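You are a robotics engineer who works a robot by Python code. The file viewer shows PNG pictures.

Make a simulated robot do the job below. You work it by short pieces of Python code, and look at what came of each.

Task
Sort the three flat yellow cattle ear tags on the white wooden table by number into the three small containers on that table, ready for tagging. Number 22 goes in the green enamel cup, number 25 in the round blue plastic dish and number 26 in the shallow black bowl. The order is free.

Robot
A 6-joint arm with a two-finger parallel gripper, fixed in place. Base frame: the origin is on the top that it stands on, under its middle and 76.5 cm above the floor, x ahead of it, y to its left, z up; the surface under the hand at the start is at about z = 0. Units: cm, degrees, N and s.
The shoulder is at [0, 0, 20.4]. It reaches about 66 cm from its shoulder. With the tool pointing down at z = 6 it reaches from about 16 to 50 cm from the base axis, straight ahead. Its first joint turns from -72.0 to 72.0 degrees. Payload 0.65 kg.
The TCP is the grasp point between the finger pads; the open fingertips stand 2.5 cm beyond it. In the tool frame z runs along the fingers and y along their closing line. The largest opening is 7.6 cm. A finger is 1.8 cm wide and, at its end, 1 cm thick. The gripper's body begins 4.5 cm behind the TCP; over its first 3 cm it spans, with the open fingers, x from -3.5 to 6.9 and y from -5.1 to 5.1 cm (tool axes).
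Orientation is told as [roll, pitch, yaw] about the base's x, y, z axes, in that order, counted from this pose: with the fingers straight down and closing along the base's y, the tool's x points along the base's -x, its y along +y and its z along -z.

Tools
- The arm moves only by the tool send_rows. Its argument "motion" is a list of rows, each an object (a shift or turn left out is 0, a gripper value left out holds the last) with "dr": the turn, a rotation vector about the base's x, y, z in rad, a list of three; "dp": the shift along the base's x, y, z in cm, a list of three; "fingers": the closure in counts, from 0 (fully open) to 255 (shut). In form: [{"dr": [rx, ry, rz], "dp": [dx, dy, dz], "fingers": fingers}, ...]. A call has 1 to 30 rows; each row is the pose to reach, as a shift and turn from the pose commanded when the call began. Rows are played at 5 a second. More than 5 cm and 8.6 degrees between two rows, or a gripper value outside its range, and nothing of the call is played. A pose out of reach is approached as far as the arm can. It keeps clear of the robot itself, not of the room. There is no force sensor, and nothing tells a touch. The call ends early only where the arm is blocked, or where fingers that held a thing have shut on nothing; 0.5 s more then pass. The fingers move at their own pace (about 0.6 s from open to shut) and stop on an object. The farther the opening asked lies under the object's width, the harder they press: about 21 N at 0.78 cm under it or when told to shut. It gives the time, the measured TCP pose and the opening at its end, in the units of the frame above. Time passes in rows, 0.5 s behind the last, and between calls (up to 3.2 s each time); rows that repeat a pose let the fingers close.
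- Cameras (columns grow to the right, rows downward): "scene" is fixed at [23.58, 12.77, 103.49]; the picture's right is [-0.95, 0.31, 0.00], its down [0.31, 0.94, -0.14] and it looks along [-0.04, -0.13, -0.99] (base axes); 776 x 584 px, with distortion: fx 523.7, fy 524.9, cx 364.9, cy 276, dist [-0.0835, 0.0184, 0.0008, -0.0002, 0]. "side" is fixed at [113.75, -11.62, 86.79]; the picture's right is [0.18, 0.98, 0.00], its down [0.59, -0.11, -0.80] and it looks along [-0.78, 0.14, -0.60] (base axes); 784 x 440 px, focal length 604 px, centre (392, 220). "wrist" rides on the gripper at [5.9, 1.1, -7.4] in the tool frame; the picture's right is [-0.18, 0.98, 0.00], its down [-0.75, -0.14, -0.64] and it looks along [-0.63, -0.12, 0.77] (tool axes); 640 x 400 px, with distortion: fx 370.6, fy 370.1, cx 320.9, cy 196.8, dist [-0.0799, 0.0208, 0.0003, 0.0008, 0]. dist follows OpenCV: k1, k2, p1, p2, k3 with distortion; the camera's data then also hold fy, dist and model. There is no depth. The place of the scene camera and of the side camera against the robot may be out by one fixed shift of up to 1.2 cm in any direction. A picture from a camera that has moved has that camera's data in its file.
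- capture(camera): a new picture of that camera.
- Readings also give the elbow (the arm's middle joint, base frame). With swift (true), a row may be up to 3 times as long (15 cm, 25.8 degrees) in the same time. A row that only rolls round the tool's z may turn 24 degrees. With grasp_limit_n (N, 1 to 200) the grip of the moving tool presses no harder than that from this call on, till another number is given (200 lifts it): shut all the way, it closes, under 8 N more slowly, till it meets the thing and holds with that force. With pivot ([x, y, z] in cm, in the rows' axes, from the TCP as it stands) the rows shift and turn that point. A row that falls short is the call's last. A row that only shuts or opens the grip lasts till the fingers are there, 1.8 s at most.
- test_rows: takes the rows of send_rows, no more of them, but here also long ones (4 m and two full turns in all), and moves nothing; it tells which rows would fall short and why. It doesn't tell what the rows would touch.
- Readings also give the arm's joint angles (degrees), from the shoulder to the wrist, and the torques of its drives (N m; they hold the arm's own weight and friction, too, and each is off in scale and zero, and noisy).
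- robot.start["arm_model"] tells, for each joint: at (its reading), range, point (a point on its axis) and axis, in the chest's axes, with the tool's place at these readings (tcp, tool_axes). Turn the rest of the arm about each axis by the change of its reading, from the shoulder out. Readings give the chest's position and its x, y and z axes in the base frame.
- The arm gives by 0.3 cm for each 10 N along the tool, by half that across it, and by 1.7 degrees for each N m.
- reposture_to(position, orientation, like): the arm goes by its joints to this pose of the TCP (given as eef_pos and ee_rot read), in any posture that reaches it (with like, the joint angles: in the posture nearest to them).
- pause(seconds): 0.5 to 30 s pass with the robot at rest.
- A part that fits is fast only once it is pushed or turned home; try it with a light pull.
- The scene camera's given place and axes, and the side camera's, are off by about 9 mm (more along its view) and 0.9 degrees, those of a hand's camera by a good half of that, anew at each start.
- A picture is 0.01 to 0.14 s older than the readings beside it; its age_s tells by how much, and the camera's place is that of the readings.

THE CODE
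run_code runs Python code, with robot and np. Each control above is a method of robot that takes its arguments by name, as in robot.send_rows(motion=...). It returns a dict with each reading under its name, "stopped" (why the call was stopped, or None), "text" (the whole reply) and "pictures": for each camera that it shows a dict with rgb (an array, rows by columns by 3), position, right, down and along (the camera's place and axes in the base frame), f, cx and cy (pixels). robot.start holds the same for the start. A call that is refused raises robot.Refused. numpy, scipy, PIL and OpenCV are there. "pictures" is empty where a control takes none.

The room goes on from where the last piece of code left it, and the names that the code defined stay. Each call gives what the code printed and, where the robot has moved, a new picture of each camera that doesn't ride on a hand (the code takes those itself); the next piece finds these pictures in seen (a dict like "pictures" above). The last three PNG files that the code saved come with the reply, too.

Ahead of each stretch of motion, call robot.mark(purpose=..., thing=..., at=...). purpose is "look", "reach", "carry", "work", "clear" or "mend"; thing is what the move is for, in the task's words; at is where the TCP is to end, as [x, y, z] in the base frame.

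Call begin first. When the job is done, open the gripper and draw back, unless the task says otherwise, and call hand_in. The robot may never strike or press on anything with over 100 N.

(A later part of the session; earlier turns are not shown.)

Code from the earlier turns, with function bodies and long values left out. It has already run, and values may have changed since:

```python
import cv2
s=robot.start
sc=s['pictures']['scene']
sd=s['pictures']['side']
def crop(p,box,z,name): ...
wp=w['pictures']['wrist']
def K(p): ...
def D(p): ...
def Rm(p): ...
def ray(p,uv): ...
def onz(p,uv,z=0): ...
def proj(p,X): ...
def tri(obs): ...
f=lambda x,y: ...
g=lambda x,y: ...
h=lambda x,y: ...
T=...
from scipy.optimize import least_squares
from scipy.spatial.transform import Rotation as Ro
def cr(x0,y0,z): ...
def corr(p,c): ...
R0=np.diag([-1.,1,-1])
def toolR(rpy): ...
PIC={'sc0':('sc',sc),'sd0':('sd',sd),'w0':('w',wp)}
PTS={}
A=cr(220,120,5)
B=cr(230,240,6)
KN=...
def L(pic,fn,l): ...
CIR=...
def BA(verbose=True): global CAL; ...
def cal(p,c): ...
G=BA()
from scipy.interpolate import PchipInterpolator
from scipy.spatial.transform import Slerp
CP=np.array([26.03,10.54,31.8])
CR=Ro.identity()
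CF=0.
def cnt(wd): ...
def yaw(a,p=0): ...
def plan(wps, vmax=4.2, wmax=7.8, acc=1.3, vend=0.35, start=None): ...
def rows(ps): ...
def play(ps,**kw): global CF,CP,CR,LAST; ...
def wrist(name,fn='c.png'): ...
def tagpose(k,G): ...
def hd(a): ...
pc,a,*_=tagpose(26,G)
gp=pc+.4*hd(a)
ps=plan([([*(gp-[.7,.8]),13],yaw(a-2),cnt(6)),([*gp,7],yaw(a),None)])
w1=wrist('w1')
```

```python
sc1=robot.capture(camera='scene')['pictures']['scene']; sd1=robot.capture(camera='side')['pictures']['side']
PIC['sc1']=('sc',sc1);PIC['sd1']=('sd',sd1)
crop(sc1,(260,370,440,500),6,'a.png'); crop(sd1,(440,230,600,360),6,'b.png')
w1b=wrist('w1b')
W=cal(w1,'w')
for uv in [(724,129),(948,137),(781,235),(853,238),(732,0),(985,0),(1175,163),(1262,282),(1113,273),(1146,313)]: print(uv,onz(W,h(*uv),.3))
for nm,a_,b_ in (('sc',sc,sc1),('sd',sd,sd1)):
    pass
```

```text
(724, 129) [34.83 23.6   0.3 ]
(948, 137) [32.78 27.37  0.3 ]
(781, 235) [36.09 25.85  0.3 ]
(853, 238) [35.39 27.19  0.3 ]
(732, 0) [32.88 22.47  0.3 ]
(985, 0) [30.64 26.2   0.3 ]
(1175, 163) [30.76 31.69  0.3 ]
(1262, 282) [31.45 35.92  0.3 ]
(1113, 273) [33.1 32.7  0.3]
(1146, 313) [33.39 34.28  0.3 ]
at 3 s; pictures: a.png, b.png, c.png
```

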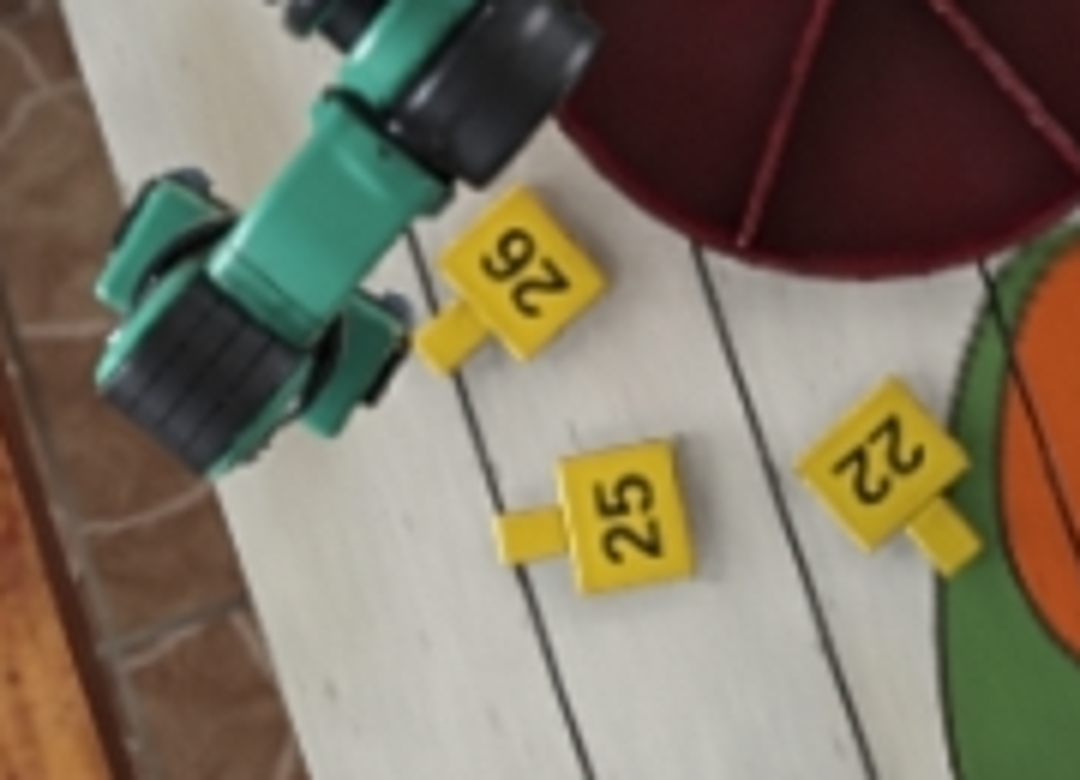

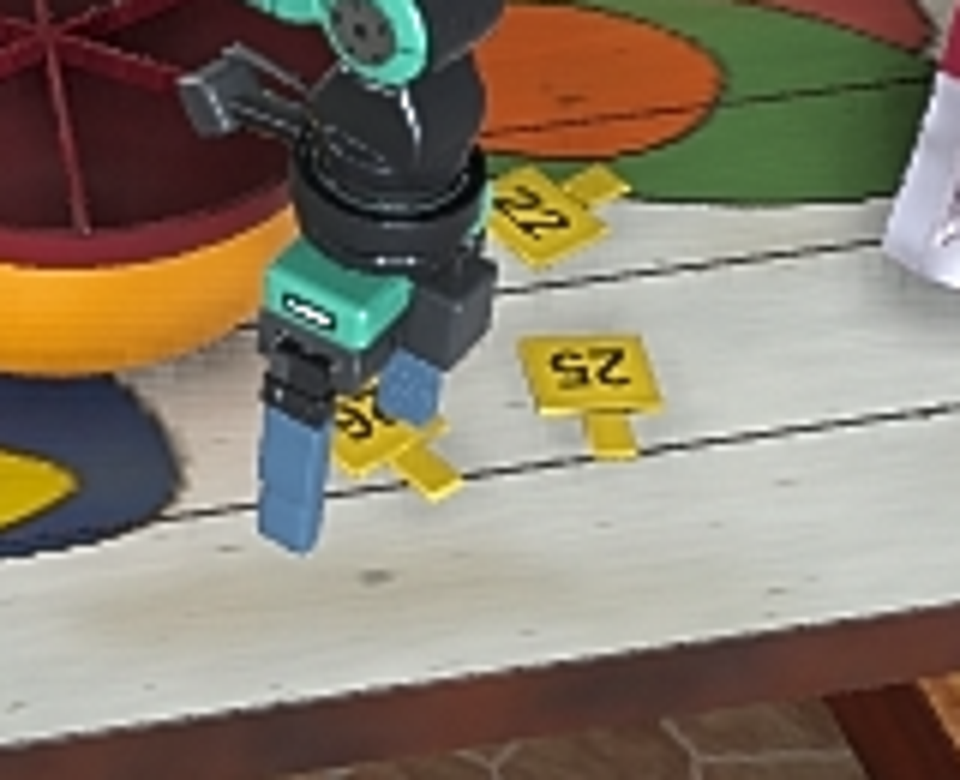

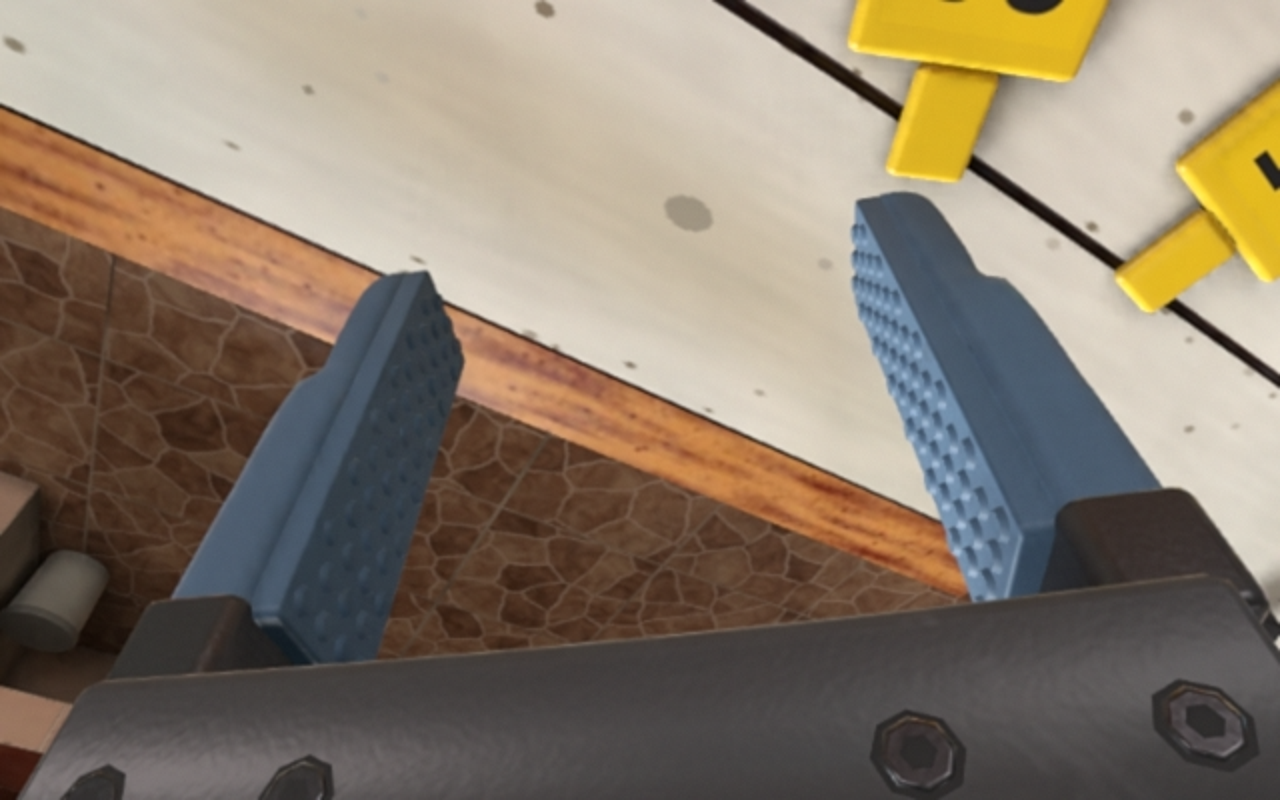

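```python
r=robot.capture(camera='scene'); sc2=r['pictures']['scene']
w1c=wrist('w1c')
def ym(p):
    hsv=cv2.cvtColor(p['rgb'],cv2.COLOR_RGB2HSV); return (hsv[...,0]>20)&(hsv[...,0]<32)&(hsv[...,1]>150)&(hsv[...,2]>120)
print((ym(w1c)^ym(w1b)).sum(),(ym(w1)^ym(w1b)).sum())
crop(w1c,(400,0,640,170),5,'a.png')
crop(sc2,(300,215,390,305),10,'b.png')
```

```text
71 9969
at 3 s; pictures: c.png, a.png, b.png
```

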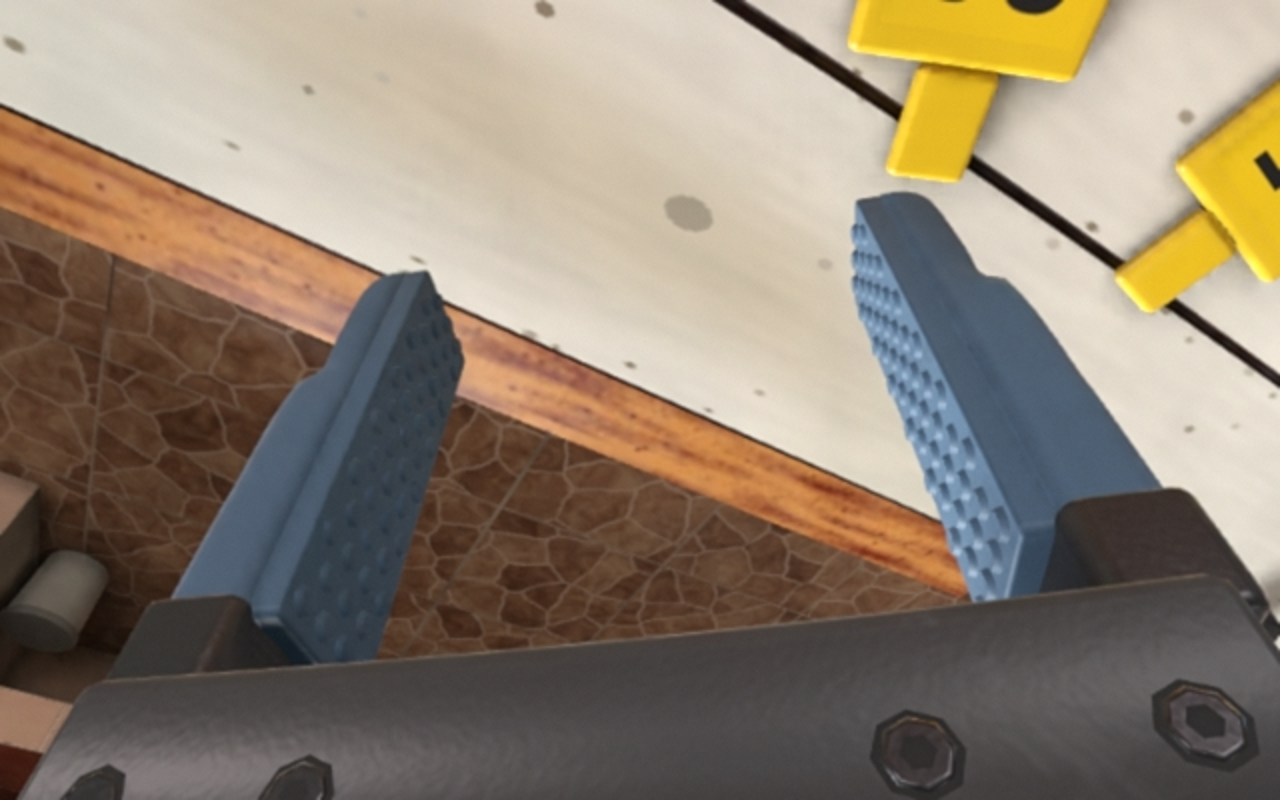

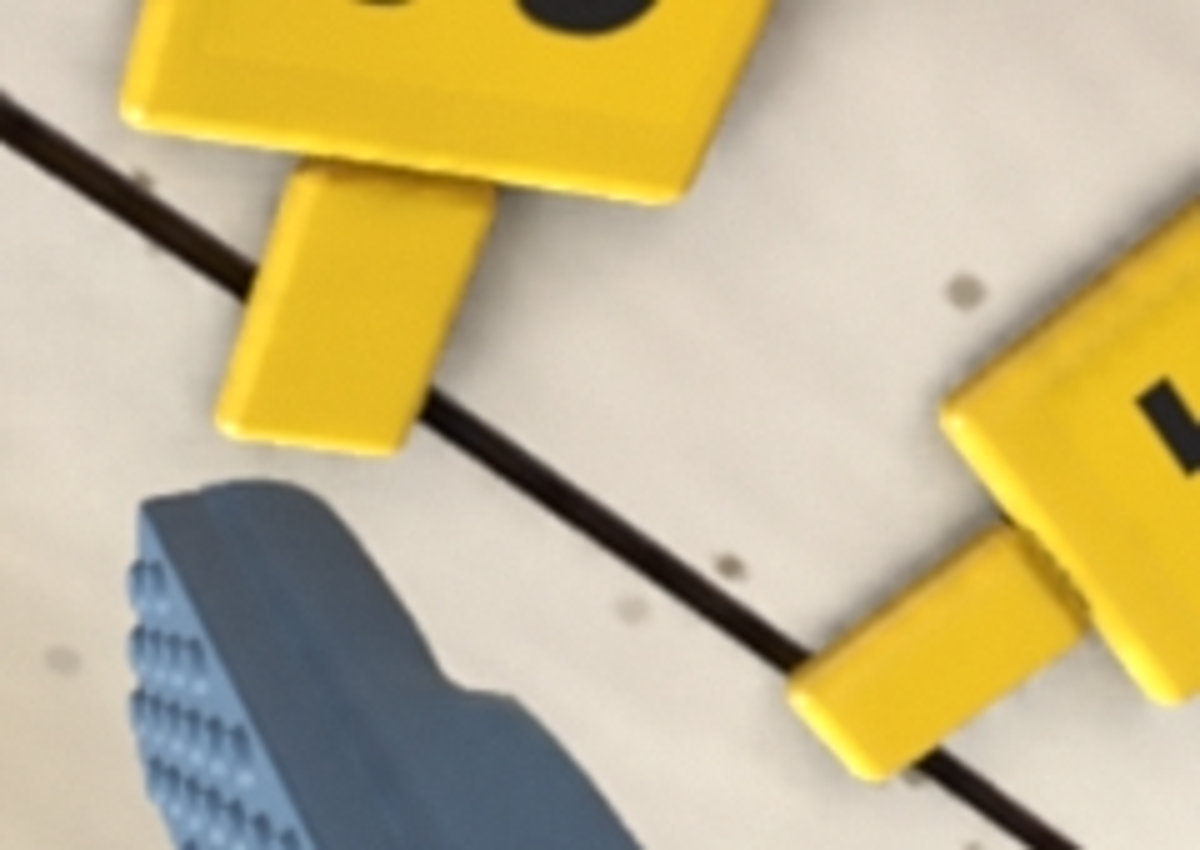

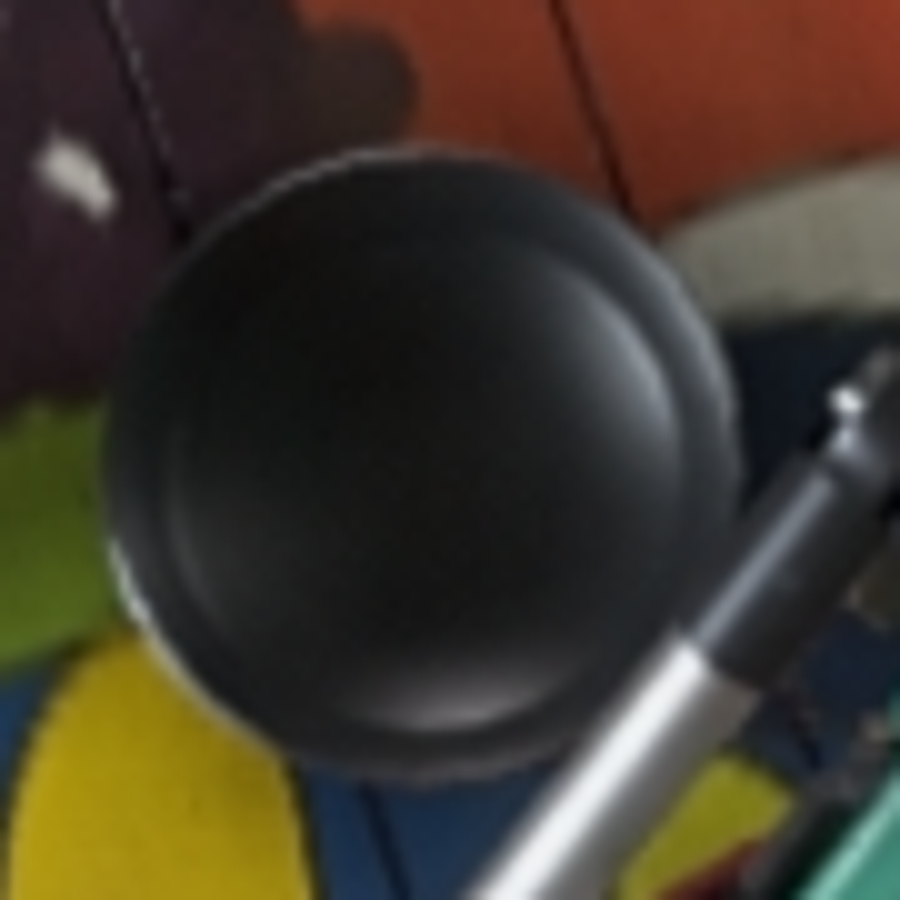

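```python
f1=cr(260,370,6); E=cr(400,0,5)
for i in range(6): PTS[f'o26_{i}']=PTS.pop(f'26_{i}')
PTS['26_0']=dict(z='t',obs=[('sc1',f1(521,184))])
PTS['26_1']=dict(z='t',obs=[('sc1',f1(610,280))])
PTS['26_2']=dict(z='t',obs=[('sc1',f1(523,362)),('w1c',E(685,206)),('sd1',g(449,423))])
PTS['26_3']=dict(z='t',obs=[('sc1',f1(432,264)),('w1c',E(116,126)),('sd1',g(358,474))])
PTS['26_4']=dict(z='t',obs=[('sc1',f1(443,379)),('w1c',E(400,457)),('sd1',g(464,484))])
PTS['26_5']=dict(z='t',obs=[('sc1',f1(412,343)),('w1c',E(213,437)),('sd1',g(433,500))])
PTS['25_0']['obs'].append(('w1c',E(940,415)));PTS['25_3']['obs'].append(('w1c',E(1168,714)))
PTS['25_4']['obs'].append(('w1c',E(785,695)));PTS['25_5']['obs'].append(('w1c',E(872,788)))
PTS['stain']=dict(z=0,obs=[('w1c',h(688,213)),('sd1',g(375,577))])
PTS['stain2']=dict(z=0,obs=[('w1c',E(965,290)),('sc1',f1(573,430))])
CIR['bowl']['obs']+=L('sc1',cr(300,215,10),[(420,148),(104,470),(740,460),(420,782),(200,235),(650,245),(190,690)])
Rt=toolR(LAST['ee_rot']);Pt=np.array(LAST['eef_pos'])
KN+=[('w1c',h(428,270),Pt+Rt@[.9,-3.05,2.5],5),('w1c',h(857,200),Pt+Rt@[.9,3.05,2.5],5),('sd1',g(303,553),Pt+Rt@[-.85,-4.0,2.5],1),('sd1',g(260,535),Pt+Rt@[.85,-4.0,2.5],1)]
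G=BA()
for k in (26,25,22): print(k,tagpose(k,G))
S0=cal(sc,'sc');D1=cal(sd1,'sd')
Rs=toolR(s['ee_rot']);Ps=np.array(s['eef_pos'])
def intool(p,P,R):
    q=dict(p);q['position']=R.T@(p['position']-P)
    for k in('right','down','along'): q[k]=R.T@p[k]
    return q
St=intool(S0,Ps,Rs);Dt=intool(D1,Pt,Rt)
print('housing centre',tri([(St,cr(280,270,5)(521,251)),(Dt,g(218,95))]))
print('lens in side',(proj(Dt,[5.9,1.1,-7.4])[0]-[465,230]+.5)*16,'in scene',(proj(St,[5.9,1.1,-7.4])[0]-[340,295]+.5)*16)
print('cal lens', intool(cal(w1c,'w'),Pt,Rt)['position'])
crop(sd1,(465,230,530,300),16,'a.png');crop(sc,(340,295,405,345),16,'b.png')
for uv in [(360,425),(225,470),(345,445),(275,498)]: print(Rs.T@(onz(S0,cr(280,270,5)(*uv),39)-Ps))
```

```text
25_0 [30.82 31.77  0.24] [0.09 0.11 0.09]
25_1 [27.12 32.4   0.24] [0.13 0.13 0.09]
25_2 [27.83 36.64  0.25] [0.14 0.15 0.1 ]
25_3 [31.46 36.06  0.25] [0.1  0.13 0.09]
25_4 [33.22 32.84  0.24] [0.09 0.11 0.09]
25_5 [33.43 34.38  0.24] [0.09 0.12 0.09]
22_0 [23.73 34.47  0.24] [0.14 0.13 0.1 ]
22_1 [19.92 32.79  0.24] [0.15 0.13 0.1 ]
22_2 [18.41 36.05  0.24] [0.15 0.15 0.1 ]
22_3 [22.27 37.71  0.24] [0.14 0.14 0.1 ]
22_4 [18.9  38.72  0.24] [0.15 0.14 0.1 ]
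22_5 [20.25 39.3   0.24] [0.15 0.15 0.1 ]
fl1 [ 34.55 -15.14   0.05] [0.16 0.12 0.03]
fl2 [ 26.51 -15.41   0.05] [0.15 0.12 0.03]
spot [ 26.24 -10.14   0.  ] [0.14 0.1  0.03]
vase [  8.51 -12.38   0.  ] [0.18 0.12 0.03]
trayc [16.66 17.9   7.8 ] [0.15 0.12 0.21]
o26_0 [35.93 19.67  0.24] [0.11 0.11 0.09]
o26_1 [33.17 22.77  0.24] [0.11 0.12 0.09]
o26_2 [36.05 25.17  0.24] [0.11 0.11 0.09]
o26_3 [38.76 21.96  0.24] [0.11 0.11 0.09]
o26_4 [38.58 25.52  0.24] [0.12 0.12 0.09]
o26_5 [39.51 24.43  0.25] [0.11 0.11 0.09]
26_0 [29.15 23.28  0.24] [0.14 0.14 0.1 ]
26_1 [27.43 27.04  0.24] [0.14 0.14 0.1 ]
26_2 [30.82 28.65  0.25] [0.09 0.09 0.09]
26_3 [32.58 24.71  0.25] [0.08 0.08 0.09]
26_4 [33.39 28.25  0.24] [0.08 0.09 0.09]
26_5 [34.02 26.86  0.24] [0.08 0.09 0.09]
stain [36.76 24.02 -0.  ] [0.08 0.08 0.03]
stain2 [30.06 31.22  0.  ] [0.09 0.11 0.03]
cup [36.1  -5.15  6.14  3.47] [0.11 0.09 0.09 0.03]
dish [ 18.48 -20.73   3.63   4.46] [0.19 0.14 0.2  0.07]
bowl [21.6  -2.    3.19  6.07] [0.12 0.08 0.12 0.05]
tray [16.56 17.99  7.6  11.  ] [0.14 0.1  0.15 0.06]
base [ 0.01 -0.01 -0.01  7.2 ] [0.05 0.05 0.05 0.11]
baset [0.   0.01 4.33 7.11] [0.05 0.05 0.15 0.06]
cams [ 0.24  0.14  1.38 -1.09  0.67  0.48] [-0.   -0.25 -0.26  0.39 -0.05  0.38] [ 0.1  -0.33  0.44  0.18 -0.02 -0.34] t 0.24343722181964955 0.09030691942089841 sh [-0.26  0.17 -0.05] rms 0.4306734894501137 2.461889466545557
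26 (array([29.99, 25.92]), np.float64(24.172093715054185), np.float64(23.801395464550495), np.float64(4.055580882183434), [np.float64(4.136824151043786), np.float64(3.7479028465628104), np.float64(4.310468707672586), np.float64(3.7074044021993804)])
25 (array([29.31, 34.22]), np.float64(-9.188449957430452), np.float64(-8.66758732281595), np.float64(4.060581361098509), [np.float64(3.752511533569202), np.float64(4.299422740206716), np.float64(3.6704340988499187), np.float64(4.343566066326278)])
22 (array([21.08, 35.26]), np.float64(114.05169870444276), np.float64(111.86292066179213), np.float64(4.0434665569199595), [np.float64(4.158393504306277), np.float64(3.5920889170500367), np.float64(4.197854808988171), np.float64(3.5542926492406375)])
housing centre (array([ 6.51,  1.2 , -8.87]), [np.float64(0.18915332208509683), np.float64(0.18915332208510632)])
lens in side [229.51 379.88] in scene [636.01 407.91]
cal lens [ 5.78  1.01 -6.98]
[ 1.46  3.94 -7.21]
[-1.92  3.93 -7.22]
[ 0.97  4.28 -7.21]
[-1.    4.93 -7.21]
at 3 s; pictures: a.png, b.png
```

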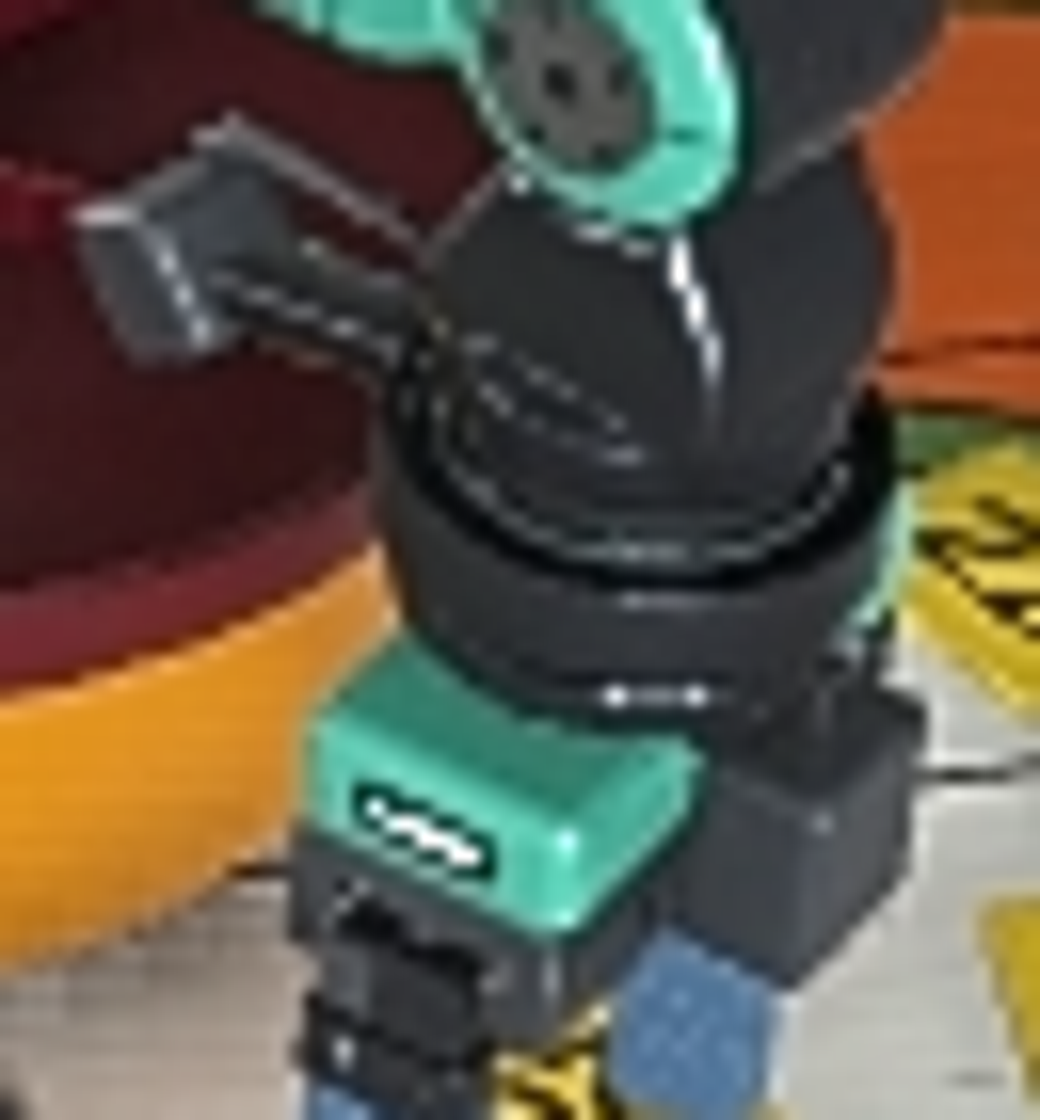

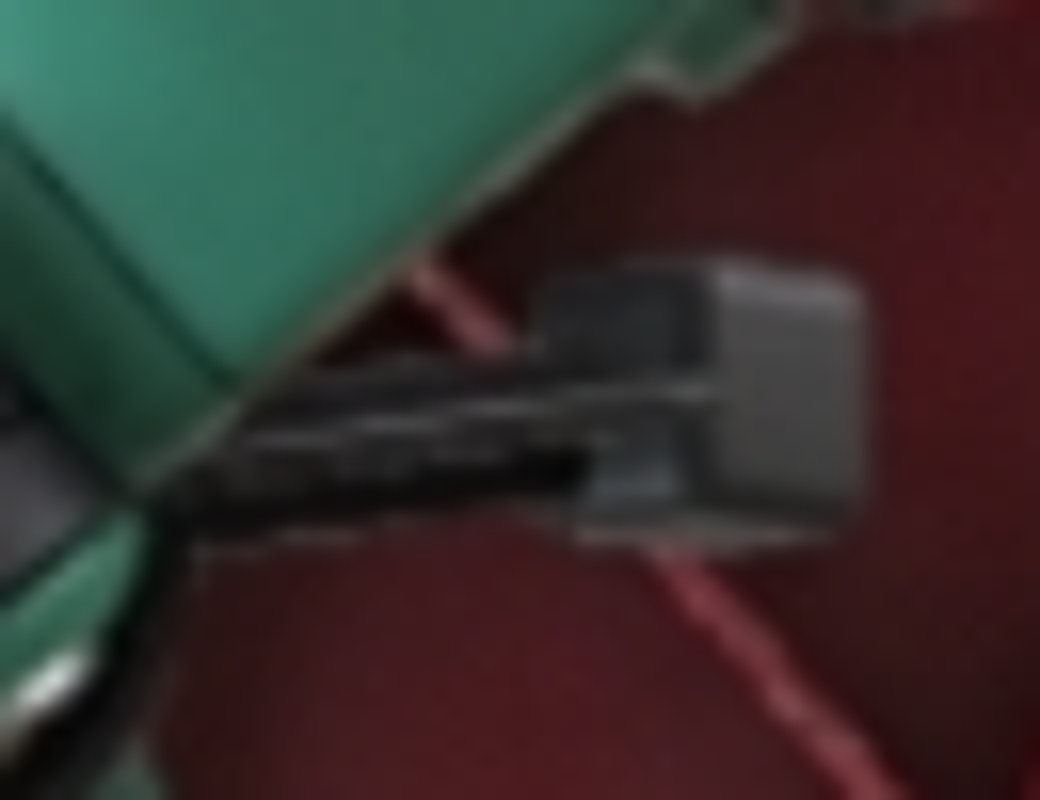

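```python
chk=robot.capture(camera='wrist')['pictures']['wrist']; d=(ym(chk)^ym(w1c)).sum(); print(d); assert d<400
pc,a,*_=tagpose(26,G); gp=pc+.4*hd(a)-[.04,.05]
ps=plan([([*(gp+[.5,-.27]),5.0],yaw(a+1),None),([*gp,2.58],yaw(a),None)],vmax=3,acc=1.0)
for p in ps: print(p[0])
robot.mark(purpose='reach',thing='ear tag 26',at=[*map(float,gp),2.58])
play(ps); w2=wrist('w2')
print(proj(cal(w2,'w'),[G[f'26_{i}'] for i in range(6)])*2+.5)
sd2=robot.capture(camera='side')['pictures']['side'];crop(sd2,(470,260,560,330),10,'b.png')
```

```text
70
[35.68 23.01  6.99]
[34.4  23.74  6.86]
[32.5  24.82  6.32]
[31.04 25.64  5.31]
[30.49 25.94  4.04]
[30.34 26.02  3.03]
[30.32 26.03  2.58]
7 rows; cmd [30.32 26.03  2.58] [ 0.    0.   24.17] stopped None
time_s: 4.8
eef_pos: [30.37, 26.01, 2.65]
ee_rot: [-0.1, -0.3, 24.2]
grip_width: 6.1
joint angles: [-40.7, 50.6, 0.0, 134.0, -0.1, 89.7, 16.4]
joint torques: [-0.42, -7.74, 0.15, -3.24, 0.04, -0.06, -0.04]
elbow: [11.65, 10.0, 32.84]
joints allow a turn about the tool's z of: [150.0, -180.0]
chest position: [-0.09, -0.04, 20.33]
chest axes: [[1.0, 0.0, 0.0], [0.0, 1.0, 0.0], [0.0, 0.0, 1.0]]
[[470.23 181.46]
 [785.89 123.28]
 [805.45 357.24]
 [537.59 394.07]
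 [729.81 465.11]
 [644.86 476.08]]
at 5 s; pictures: scene, side, c.png, b.png
```

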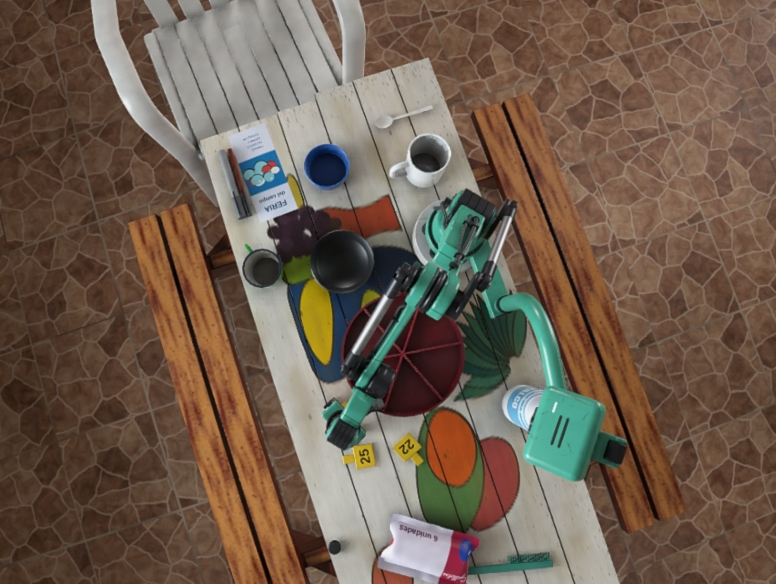

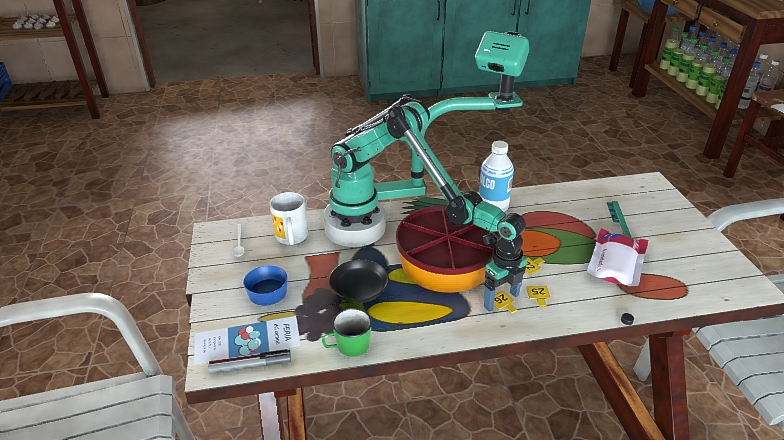

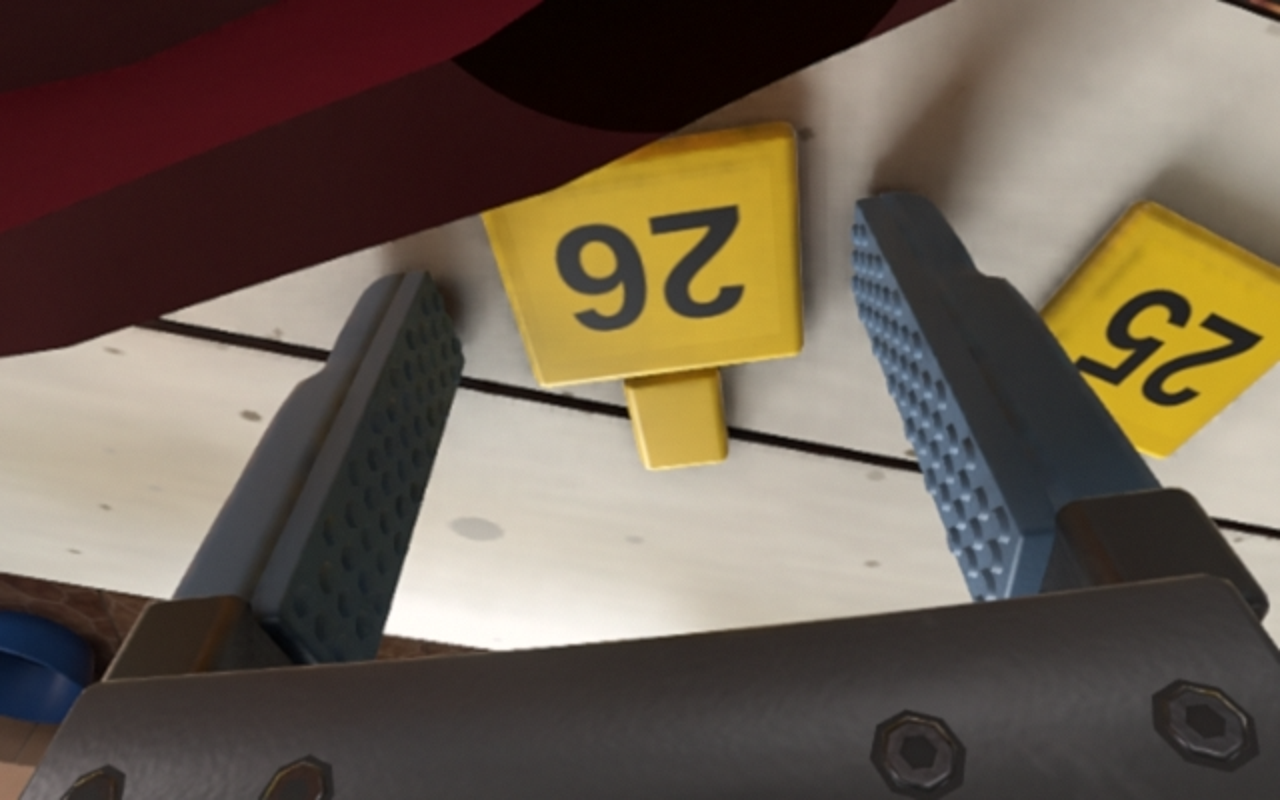

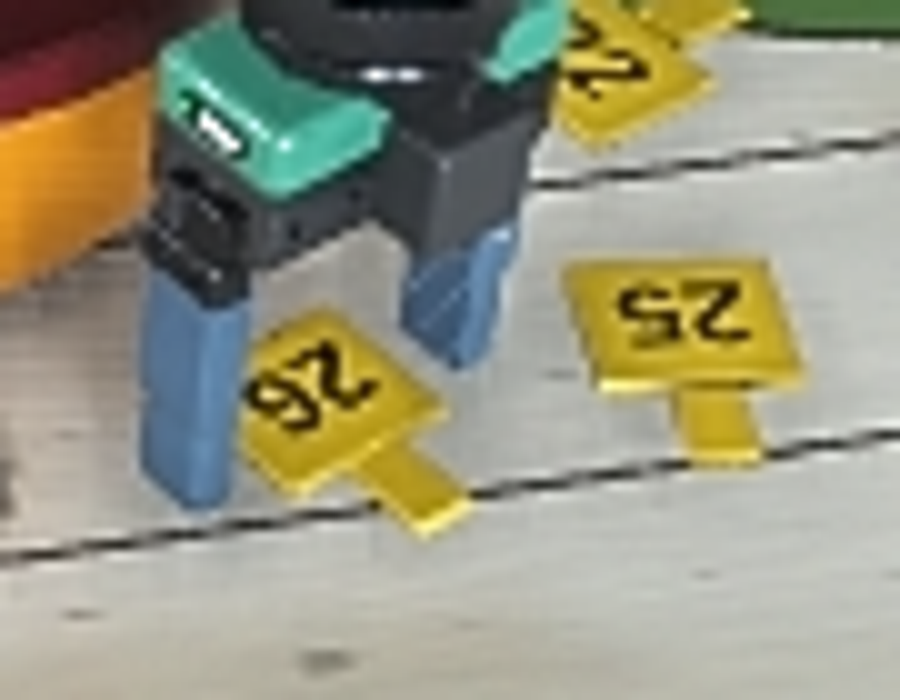

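```python
chk=robot.capture(camera='wrist')['pictures']['wrist']; d=(ym(chk)^ym(w2)).sum(); print(d)
PTS['26_1']['obs'].append(('w2',h(795,121)));PTS['26_2']['obs'].append(('w2',h(803,355)));PTS['26_3']['obs'].append(('w2',h(539,389)))
PTS['26_4']['obs'].append(('w2',h(728,461)));PTS['26_5']['obs'].append(('w2',h(644,471)));PTS['stain']['obs'].append(('w2',h(476,529)))
PTS['25_1']['obs'].append(('w2',h(1143,199)));PTS['25_3']['obs'].append(('w2',h(1162,461)))
PTS['stain3']=dict(z=0,obs=[('w1c',h(825,264)),('w2',h(634,539))])
PTS['stain4']=dict(z=0,obs=[('w1c',h(545,9)),('w2',h(251,415))])
G=BA(False)
assert d<600
robot.mark(purpose='reach',thing='ear tag 26',at=[float(CP[0]),float(CP[1]),2.52])
q=CP-[0,0,.06]
play([(q,CR,255)]*6,grasp_limit_n=12); w3=wrist('w3')
```

```text
358
cup [36.1  -5.15  6.2   3.48] [0.11 0.08 0.08 0.03]
dish [ 18.47 -20.77   3.65   4.46] [0.19 0.13 0.2  0.07]
bowl [21.57 -2.02  3.22  6.08] [0.11 0.08 0.12 0.05]
tray [16.47 18.    7.63 11.02] [0.13 0.1  0.14 0.06]
base [ 0.   -0.02 -0.    7.16] [0.05 0.05 0.05 0.11]
baset [-0.   -0.    4.41  7.11] [0.05 0.05 0.14 0.06]
cams [ 0.25  0.14  1.2  -1.07  0.7   0.36] [-0.02 -0.24 -0.32  0.42 -0.05  0.29] [ 0.17 -0.29  0.28  0.2  -0.04 -0.49] t 0.28060474943278396 0.05642998698345353 sh [-0.25  0.16 -0.04] rms 0.4641551406759737 2.289525492580153
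6 rows; cmd [30.32 26.03  2.52] [ 0.    0.   24.17] stopped None
time_s: 7.7
eef_pos: [30.36, 25.77, 2.66]
ee_rot: [0.0, -0.3, 24.2]
grip_width: 4.35
joint angles: [-40.6, 50.7, 0.0, 134.2, -0.1, 89.7, 16.4]
joint torques: [-0.55, -8.04, 0.2, -3.47, 0.0, -0.04, 0.0]
elbow: [11.65, 10.0, 32.84]
joints allow a turn about the tool's z of: [150.0, -180.0]
chest position: [-0.09, -0.04, 20.33]
chest axes: [[1.0, 0.0, 0.0], [0.0, 1.0, 0.0], [0.0, 0.0, 1.0]]
at 8 s; pictures: scene, side, c.png
```

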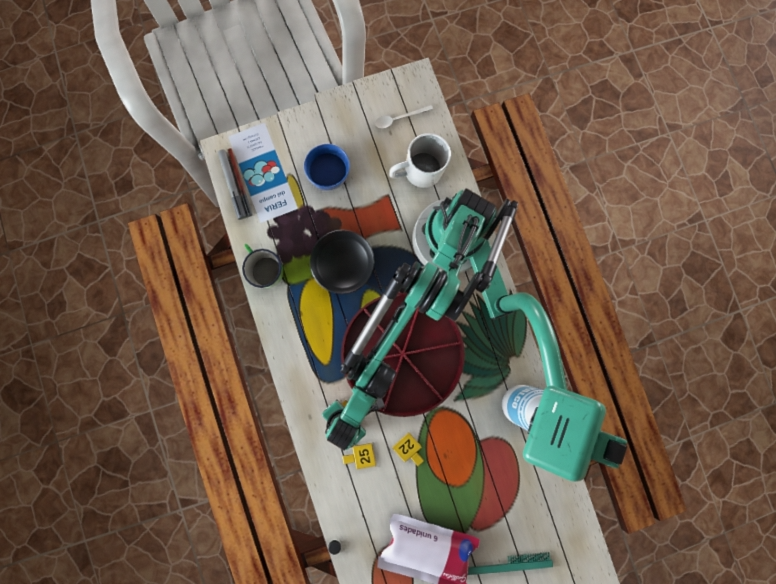

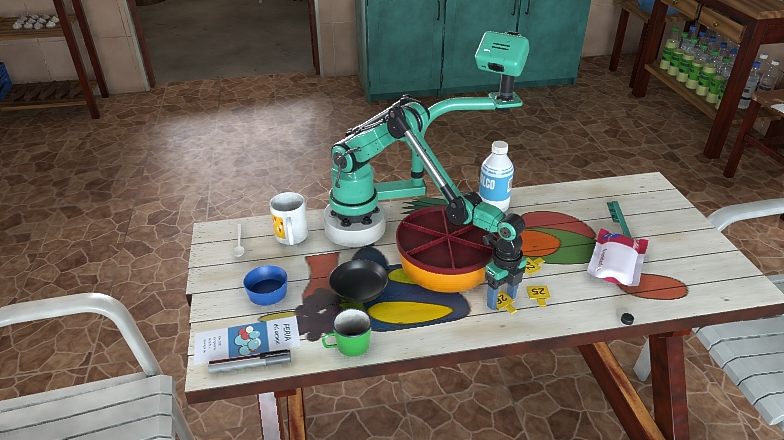

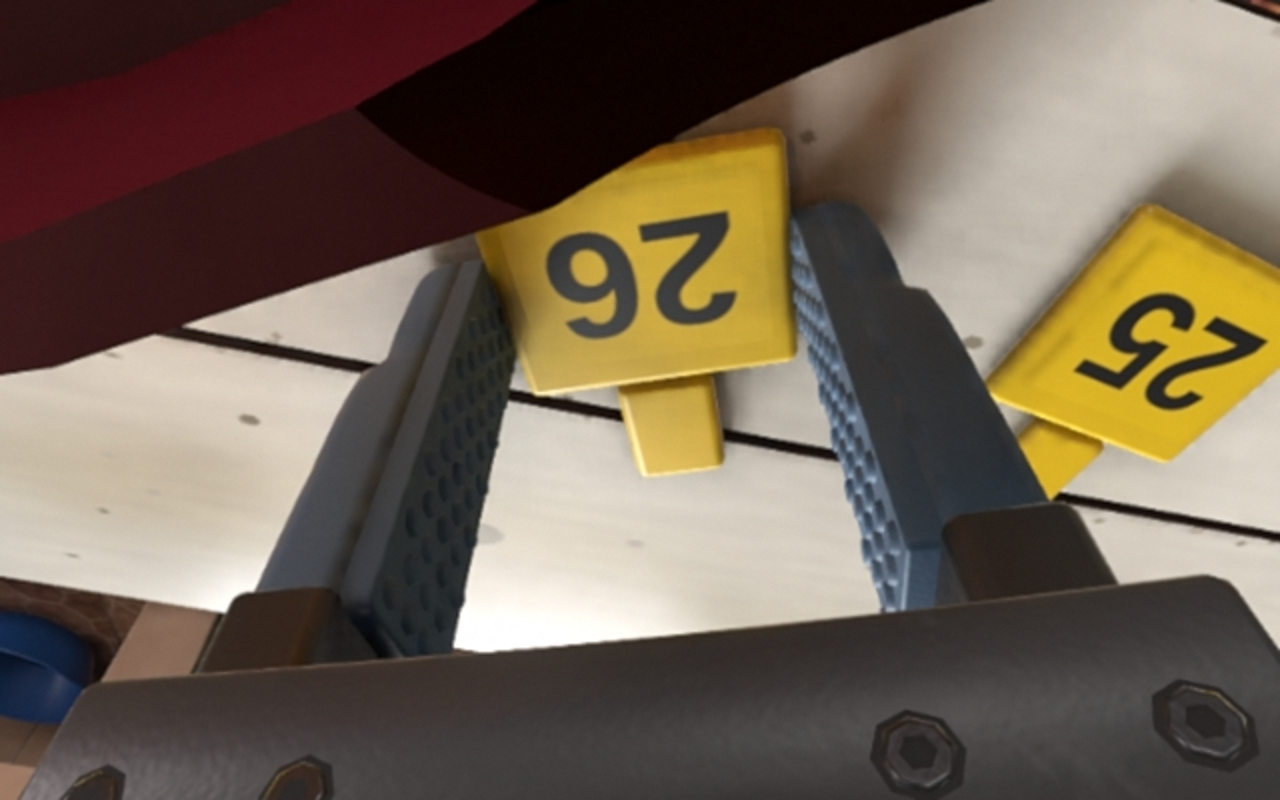

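```python
b=G['bowl'][:2]; ay=-5; bp=b-.25*hd(ay)
ps=plan([([30.45,25.7,7.5],yaw(24),None),([29.3,16,13],yaw(14),None),([bp[0]+1,bp[1]+1.8,11],yaw(-3),None),([*bp,7.2],yaw(ay),None)])
print(robot.test_rows(motion=rows(ps))['text'])
robot.mark(purpose='carry',thing='ear tag 26 to the shallow black bowl',at=[*map(float,bp),3.5])
play(ps); w4=wrist('w4')
sd3=robot.capture(camera='side')['pictures']['side'];crop(sd3,(315,220,405,310),10,'b.png');crop(sd2,(320,250,400,310),13,'a.png')
```

```text
every row is in reach
13 rows; cmd [21.32 -2.    7.2 ] [ 0.  0. -5.] stopped None
time_s: 10.8
eef_pos: [21.19, -2.0, 7.21]
ee_rot: [0.2, 0.0, -5.0]
grip_width: 4.35
joint angles: [5.4, 0.7, 0.0, 146.3, 0.2, 90.0, -0.5]
joint torques: [-0.62, -2.93, 0.22, -2.51, -0.06, -0.04, 0.01]
elbow: [0.03, 0.11, 40.45]
joints allow a turn about the tool's z of: [170.0, -170.0]
chest position: [-0.09, -0.04, 20.33]
chest axes: [[1.0, 0.0, 0.0], [0.0, 1.0, 0.0], [0.0, 0.0, 1.0]]
at 11 s; pictures: scene, side, c.png, b.png, a.png
```

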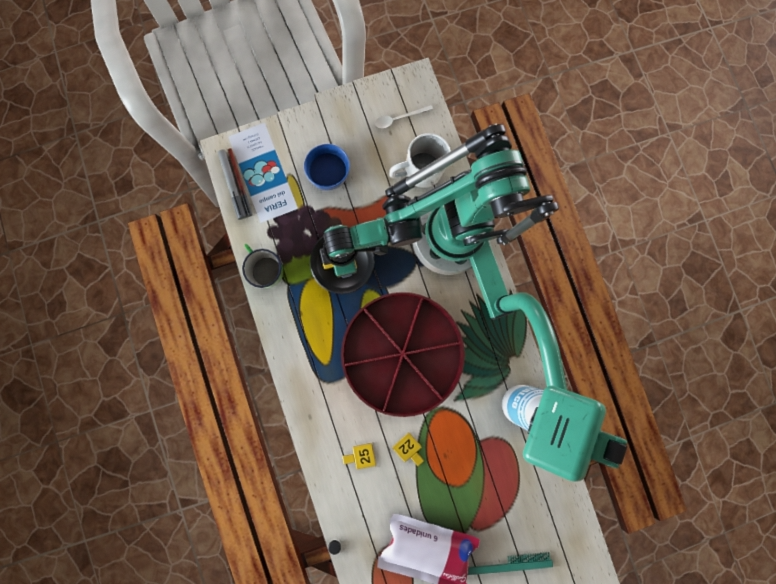

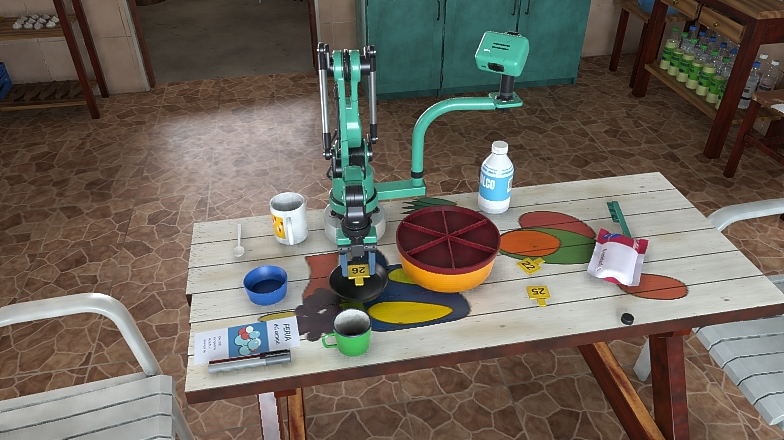

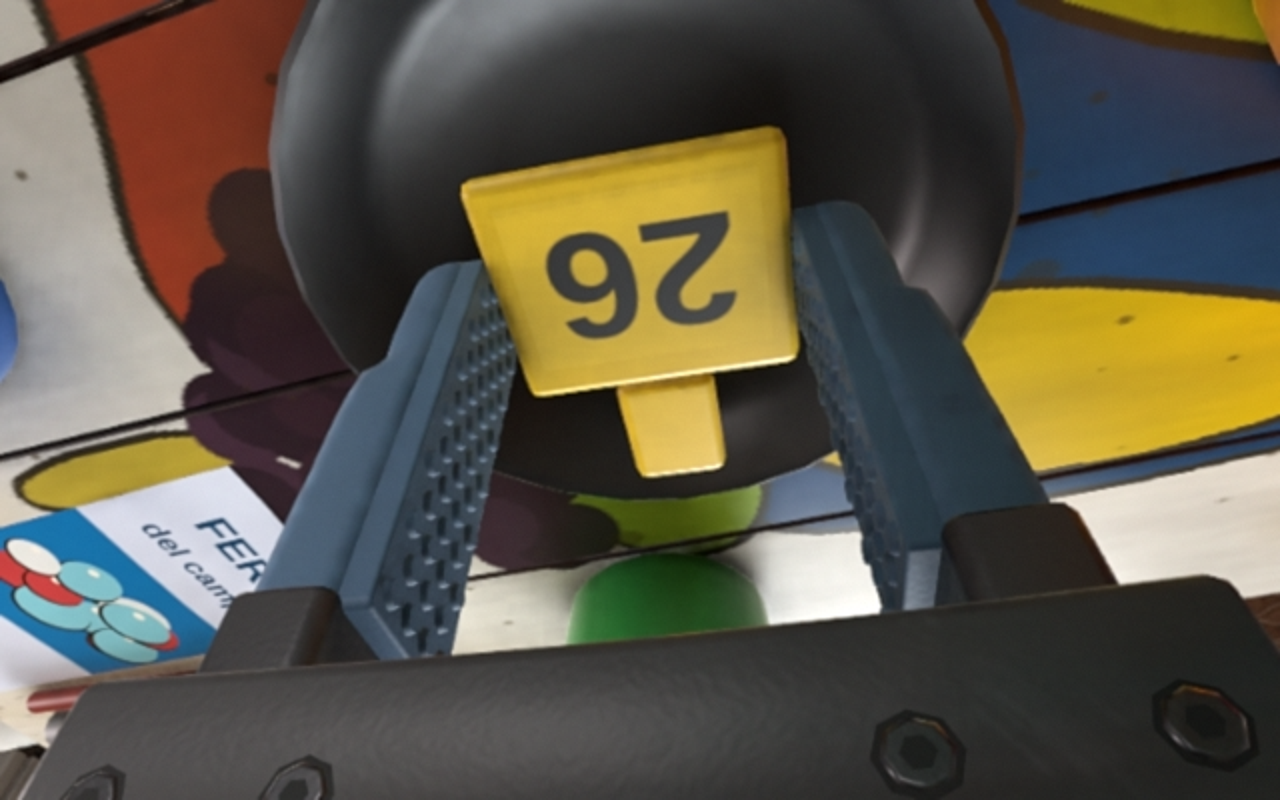

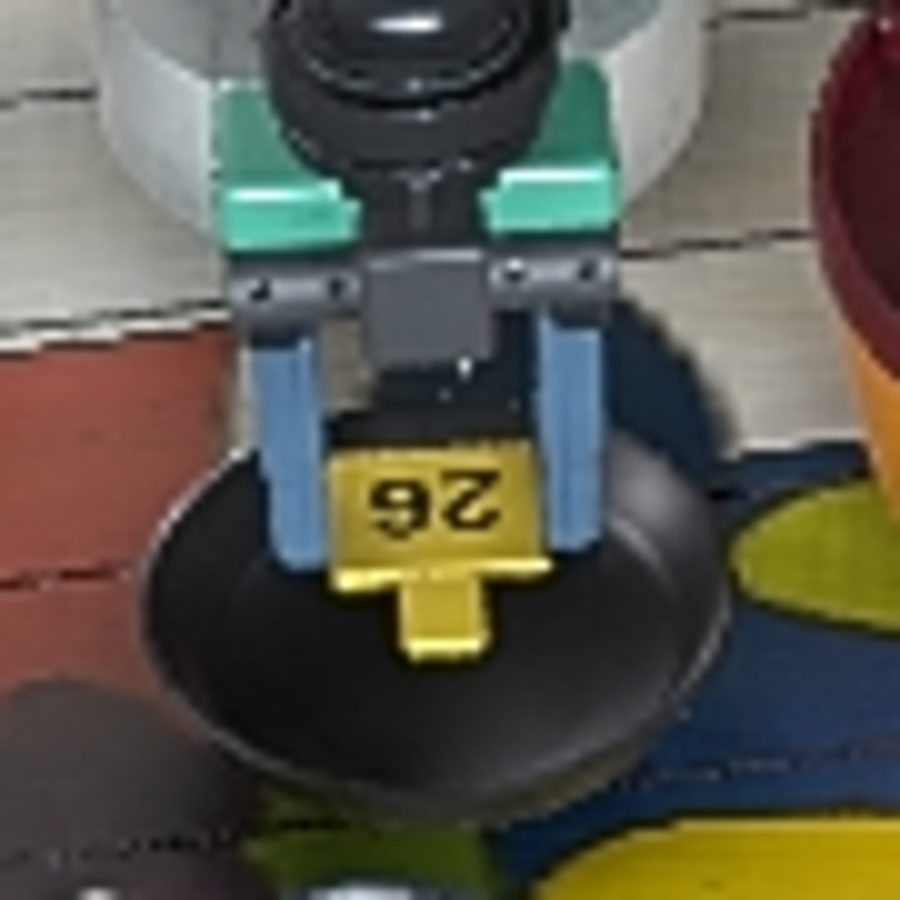

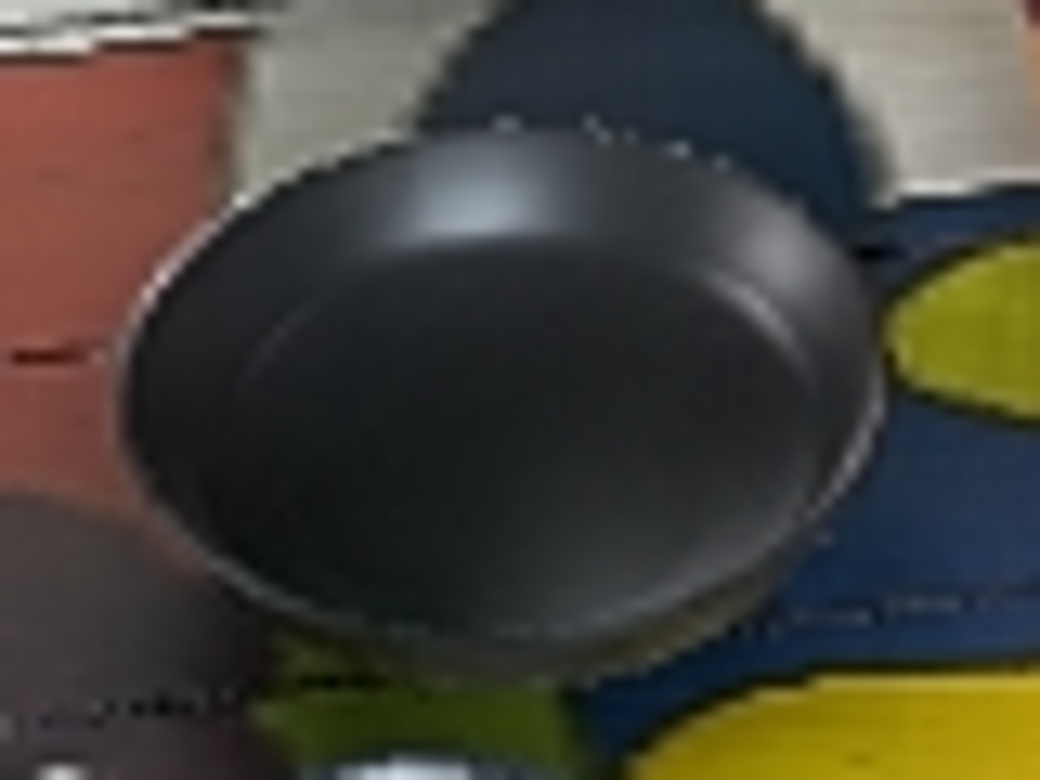

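```python
CIR['bowl']['obs']+=L('w4',h,[(308,5),(270,150),(290,260),(340,355),(580,494),(680,499),(780,482),(975,320),(1018,210),(1022,100),(990,5)])
CIR['bowlfloor']=dict(x0=[21.6,-2,1,5],obs=L('sc1',cr(300,215,10),[(682,440),(440,735),(165,480),(430,228),(620,305),(540,710)])+L('sd1',cr(320,250,13),[(480,240),(600,243),(740,285),(812,370),(280,325),(400,253)])+L('w4',h,[(365,110),(400,25),(935,200),(915,265)]))
PTS['spot']['obs'].append(('w4',h(289,462)));PTS['fl2']['obs'].append(('w4',h(227,465)))
G=BA(False)
Dc=cal(sd1,'sd');print([np.linalg.norm(onz(Dc,cr(320,250,13)(*u),0)[:2]-G['bowl'][:2]) for u in [(520,683),(700,645)]])
W=cal(w4,'w');print([np.linalg.norm(onz(W,h(*u),0)[:2]-G['cup'][:2]) for u in [(585,585),(620,561),(670,553),(720,562),(750,583)]])
```

```text
cup [35.99 -5.13  6.17  3.48] [0.1  0.08 0.08 0.02]
dish [ 18.26 -20.74   3.61   4.47] [0.17 0.13 0.19 0.07]
bowl [21.38 -1.87  3.07  6.15] [0.08 0.06 0.09 0.04]
tray [16.45 18.08  7.64 11.02] [0.12 0.1  0.15 0.06]
base [-0.   -0.    0.01  7.09] [0.05 0.05 0.05 0.11]
baset [0.   0.02 4.5  7.11] [0.05 0.05 0.13 0.06]
bowlfloor [21.47 -1.84  1.73  5.14] [0.12 0.1  0.14 0.07]
cams [ 0.37  0.35  1.18 -0.92  0.67  0.62] [-0.08 -0.23 -0.39  0.44 -0.05  0.43] [ 0.18 -0.24  0.31  0.39 -0.11 -0.3 ] t 0.28831649986438496 0.05744421994517718 sh [-0.27  0.28 -0.04] rms 2.213168206282734 38.9205953396962
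[np.float64(3.6232855692631794), np.float64(4.0877438202236505)]
[np.float64(3.0254074070358996), np.float64(3.1260752296121055), np.float64(3.147183646522921), np.float64(3.135301646675612), np.float64(3.075345042120246)]
at 11 s; pictures: none, as the robot has not moved
```

```python
PTS['spot']['obs'].pop(); G=BA(False)
bp=G['bowl'][:2]-.25*hd(ay)
ps=plan([([*bp,4.05],yaw(ay),None)],vmax=2,acc=.7)
play(ps); w5=wrist('w5')
sd3=robot.capture(camera='side')['pictures']['side'];crop(sd3,(315,220,405,310),10,'b.png')
```

```text
cup [35.96 -5.13  6.19  3.48] [0.1  0.08 0.08 0.03]
dish [ 18.23 -20.71   3.61   4.46] [0.17 0.13 0.19 0.07]
bowl [21.37 -1.86  3.1   6.14] [0.08 0.06 0.09 0.04]
tray [16.45 18.09  7.66 11.01] [0.12 0.1  0.15 0.06]
base [-0.01  0.    0.01  7.08] [0.05 0.05 0.05 0.11]
baset [0.   0.03 4.52 7.1 ] [0.05 0.05 0.13 0.06]
bowlfloor [21.45 -1.83  1.74  5.14] [0.13 0.1  0.14 0.07]
cams [ 0.33  0.3   1.23 -0.97  0.7   0.66] [-0.07 -0.25 -0.35  0.44 -0.04  0.44] [ 0.17 -0.22  0.29  0.42 -0.11 -0.26] t 0.3104366746724891 0.05716049343824296 sh [-0.28  0.26 -0.04] rms 0.5613568933327282 2.554914985171782
4 rows; cmd [21.12 -1.84  4.05] [ 0.  0. -5.] stopped None
time_s: 12.0
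eef_pos: [21.15, -1.9, 3.99]
ee_rot: [0.2, 0.0, -4.9]
grip_width: 4.35
joint angles: [5.1, 15.2, 0.0, 162.8, 0.2, 90.0, -0.2]
joint torques: [-0.31, -3.79, 0.28, -2.09, -0.03, -0.03, 0.0]
elbow: [5.11, -0.49, 39.63]
joints allow a turn about the tool's z of: [170.0, -170.0]
chest position: [-0.09, -0.04, 20.33]
chest axes: [[1.0, 0.0, 0.0], [0.0, 1.0, 0.0], [0.0, 0.0, 1.0]]
at 12 s; pictures: scene, side, c.png, b.png
```

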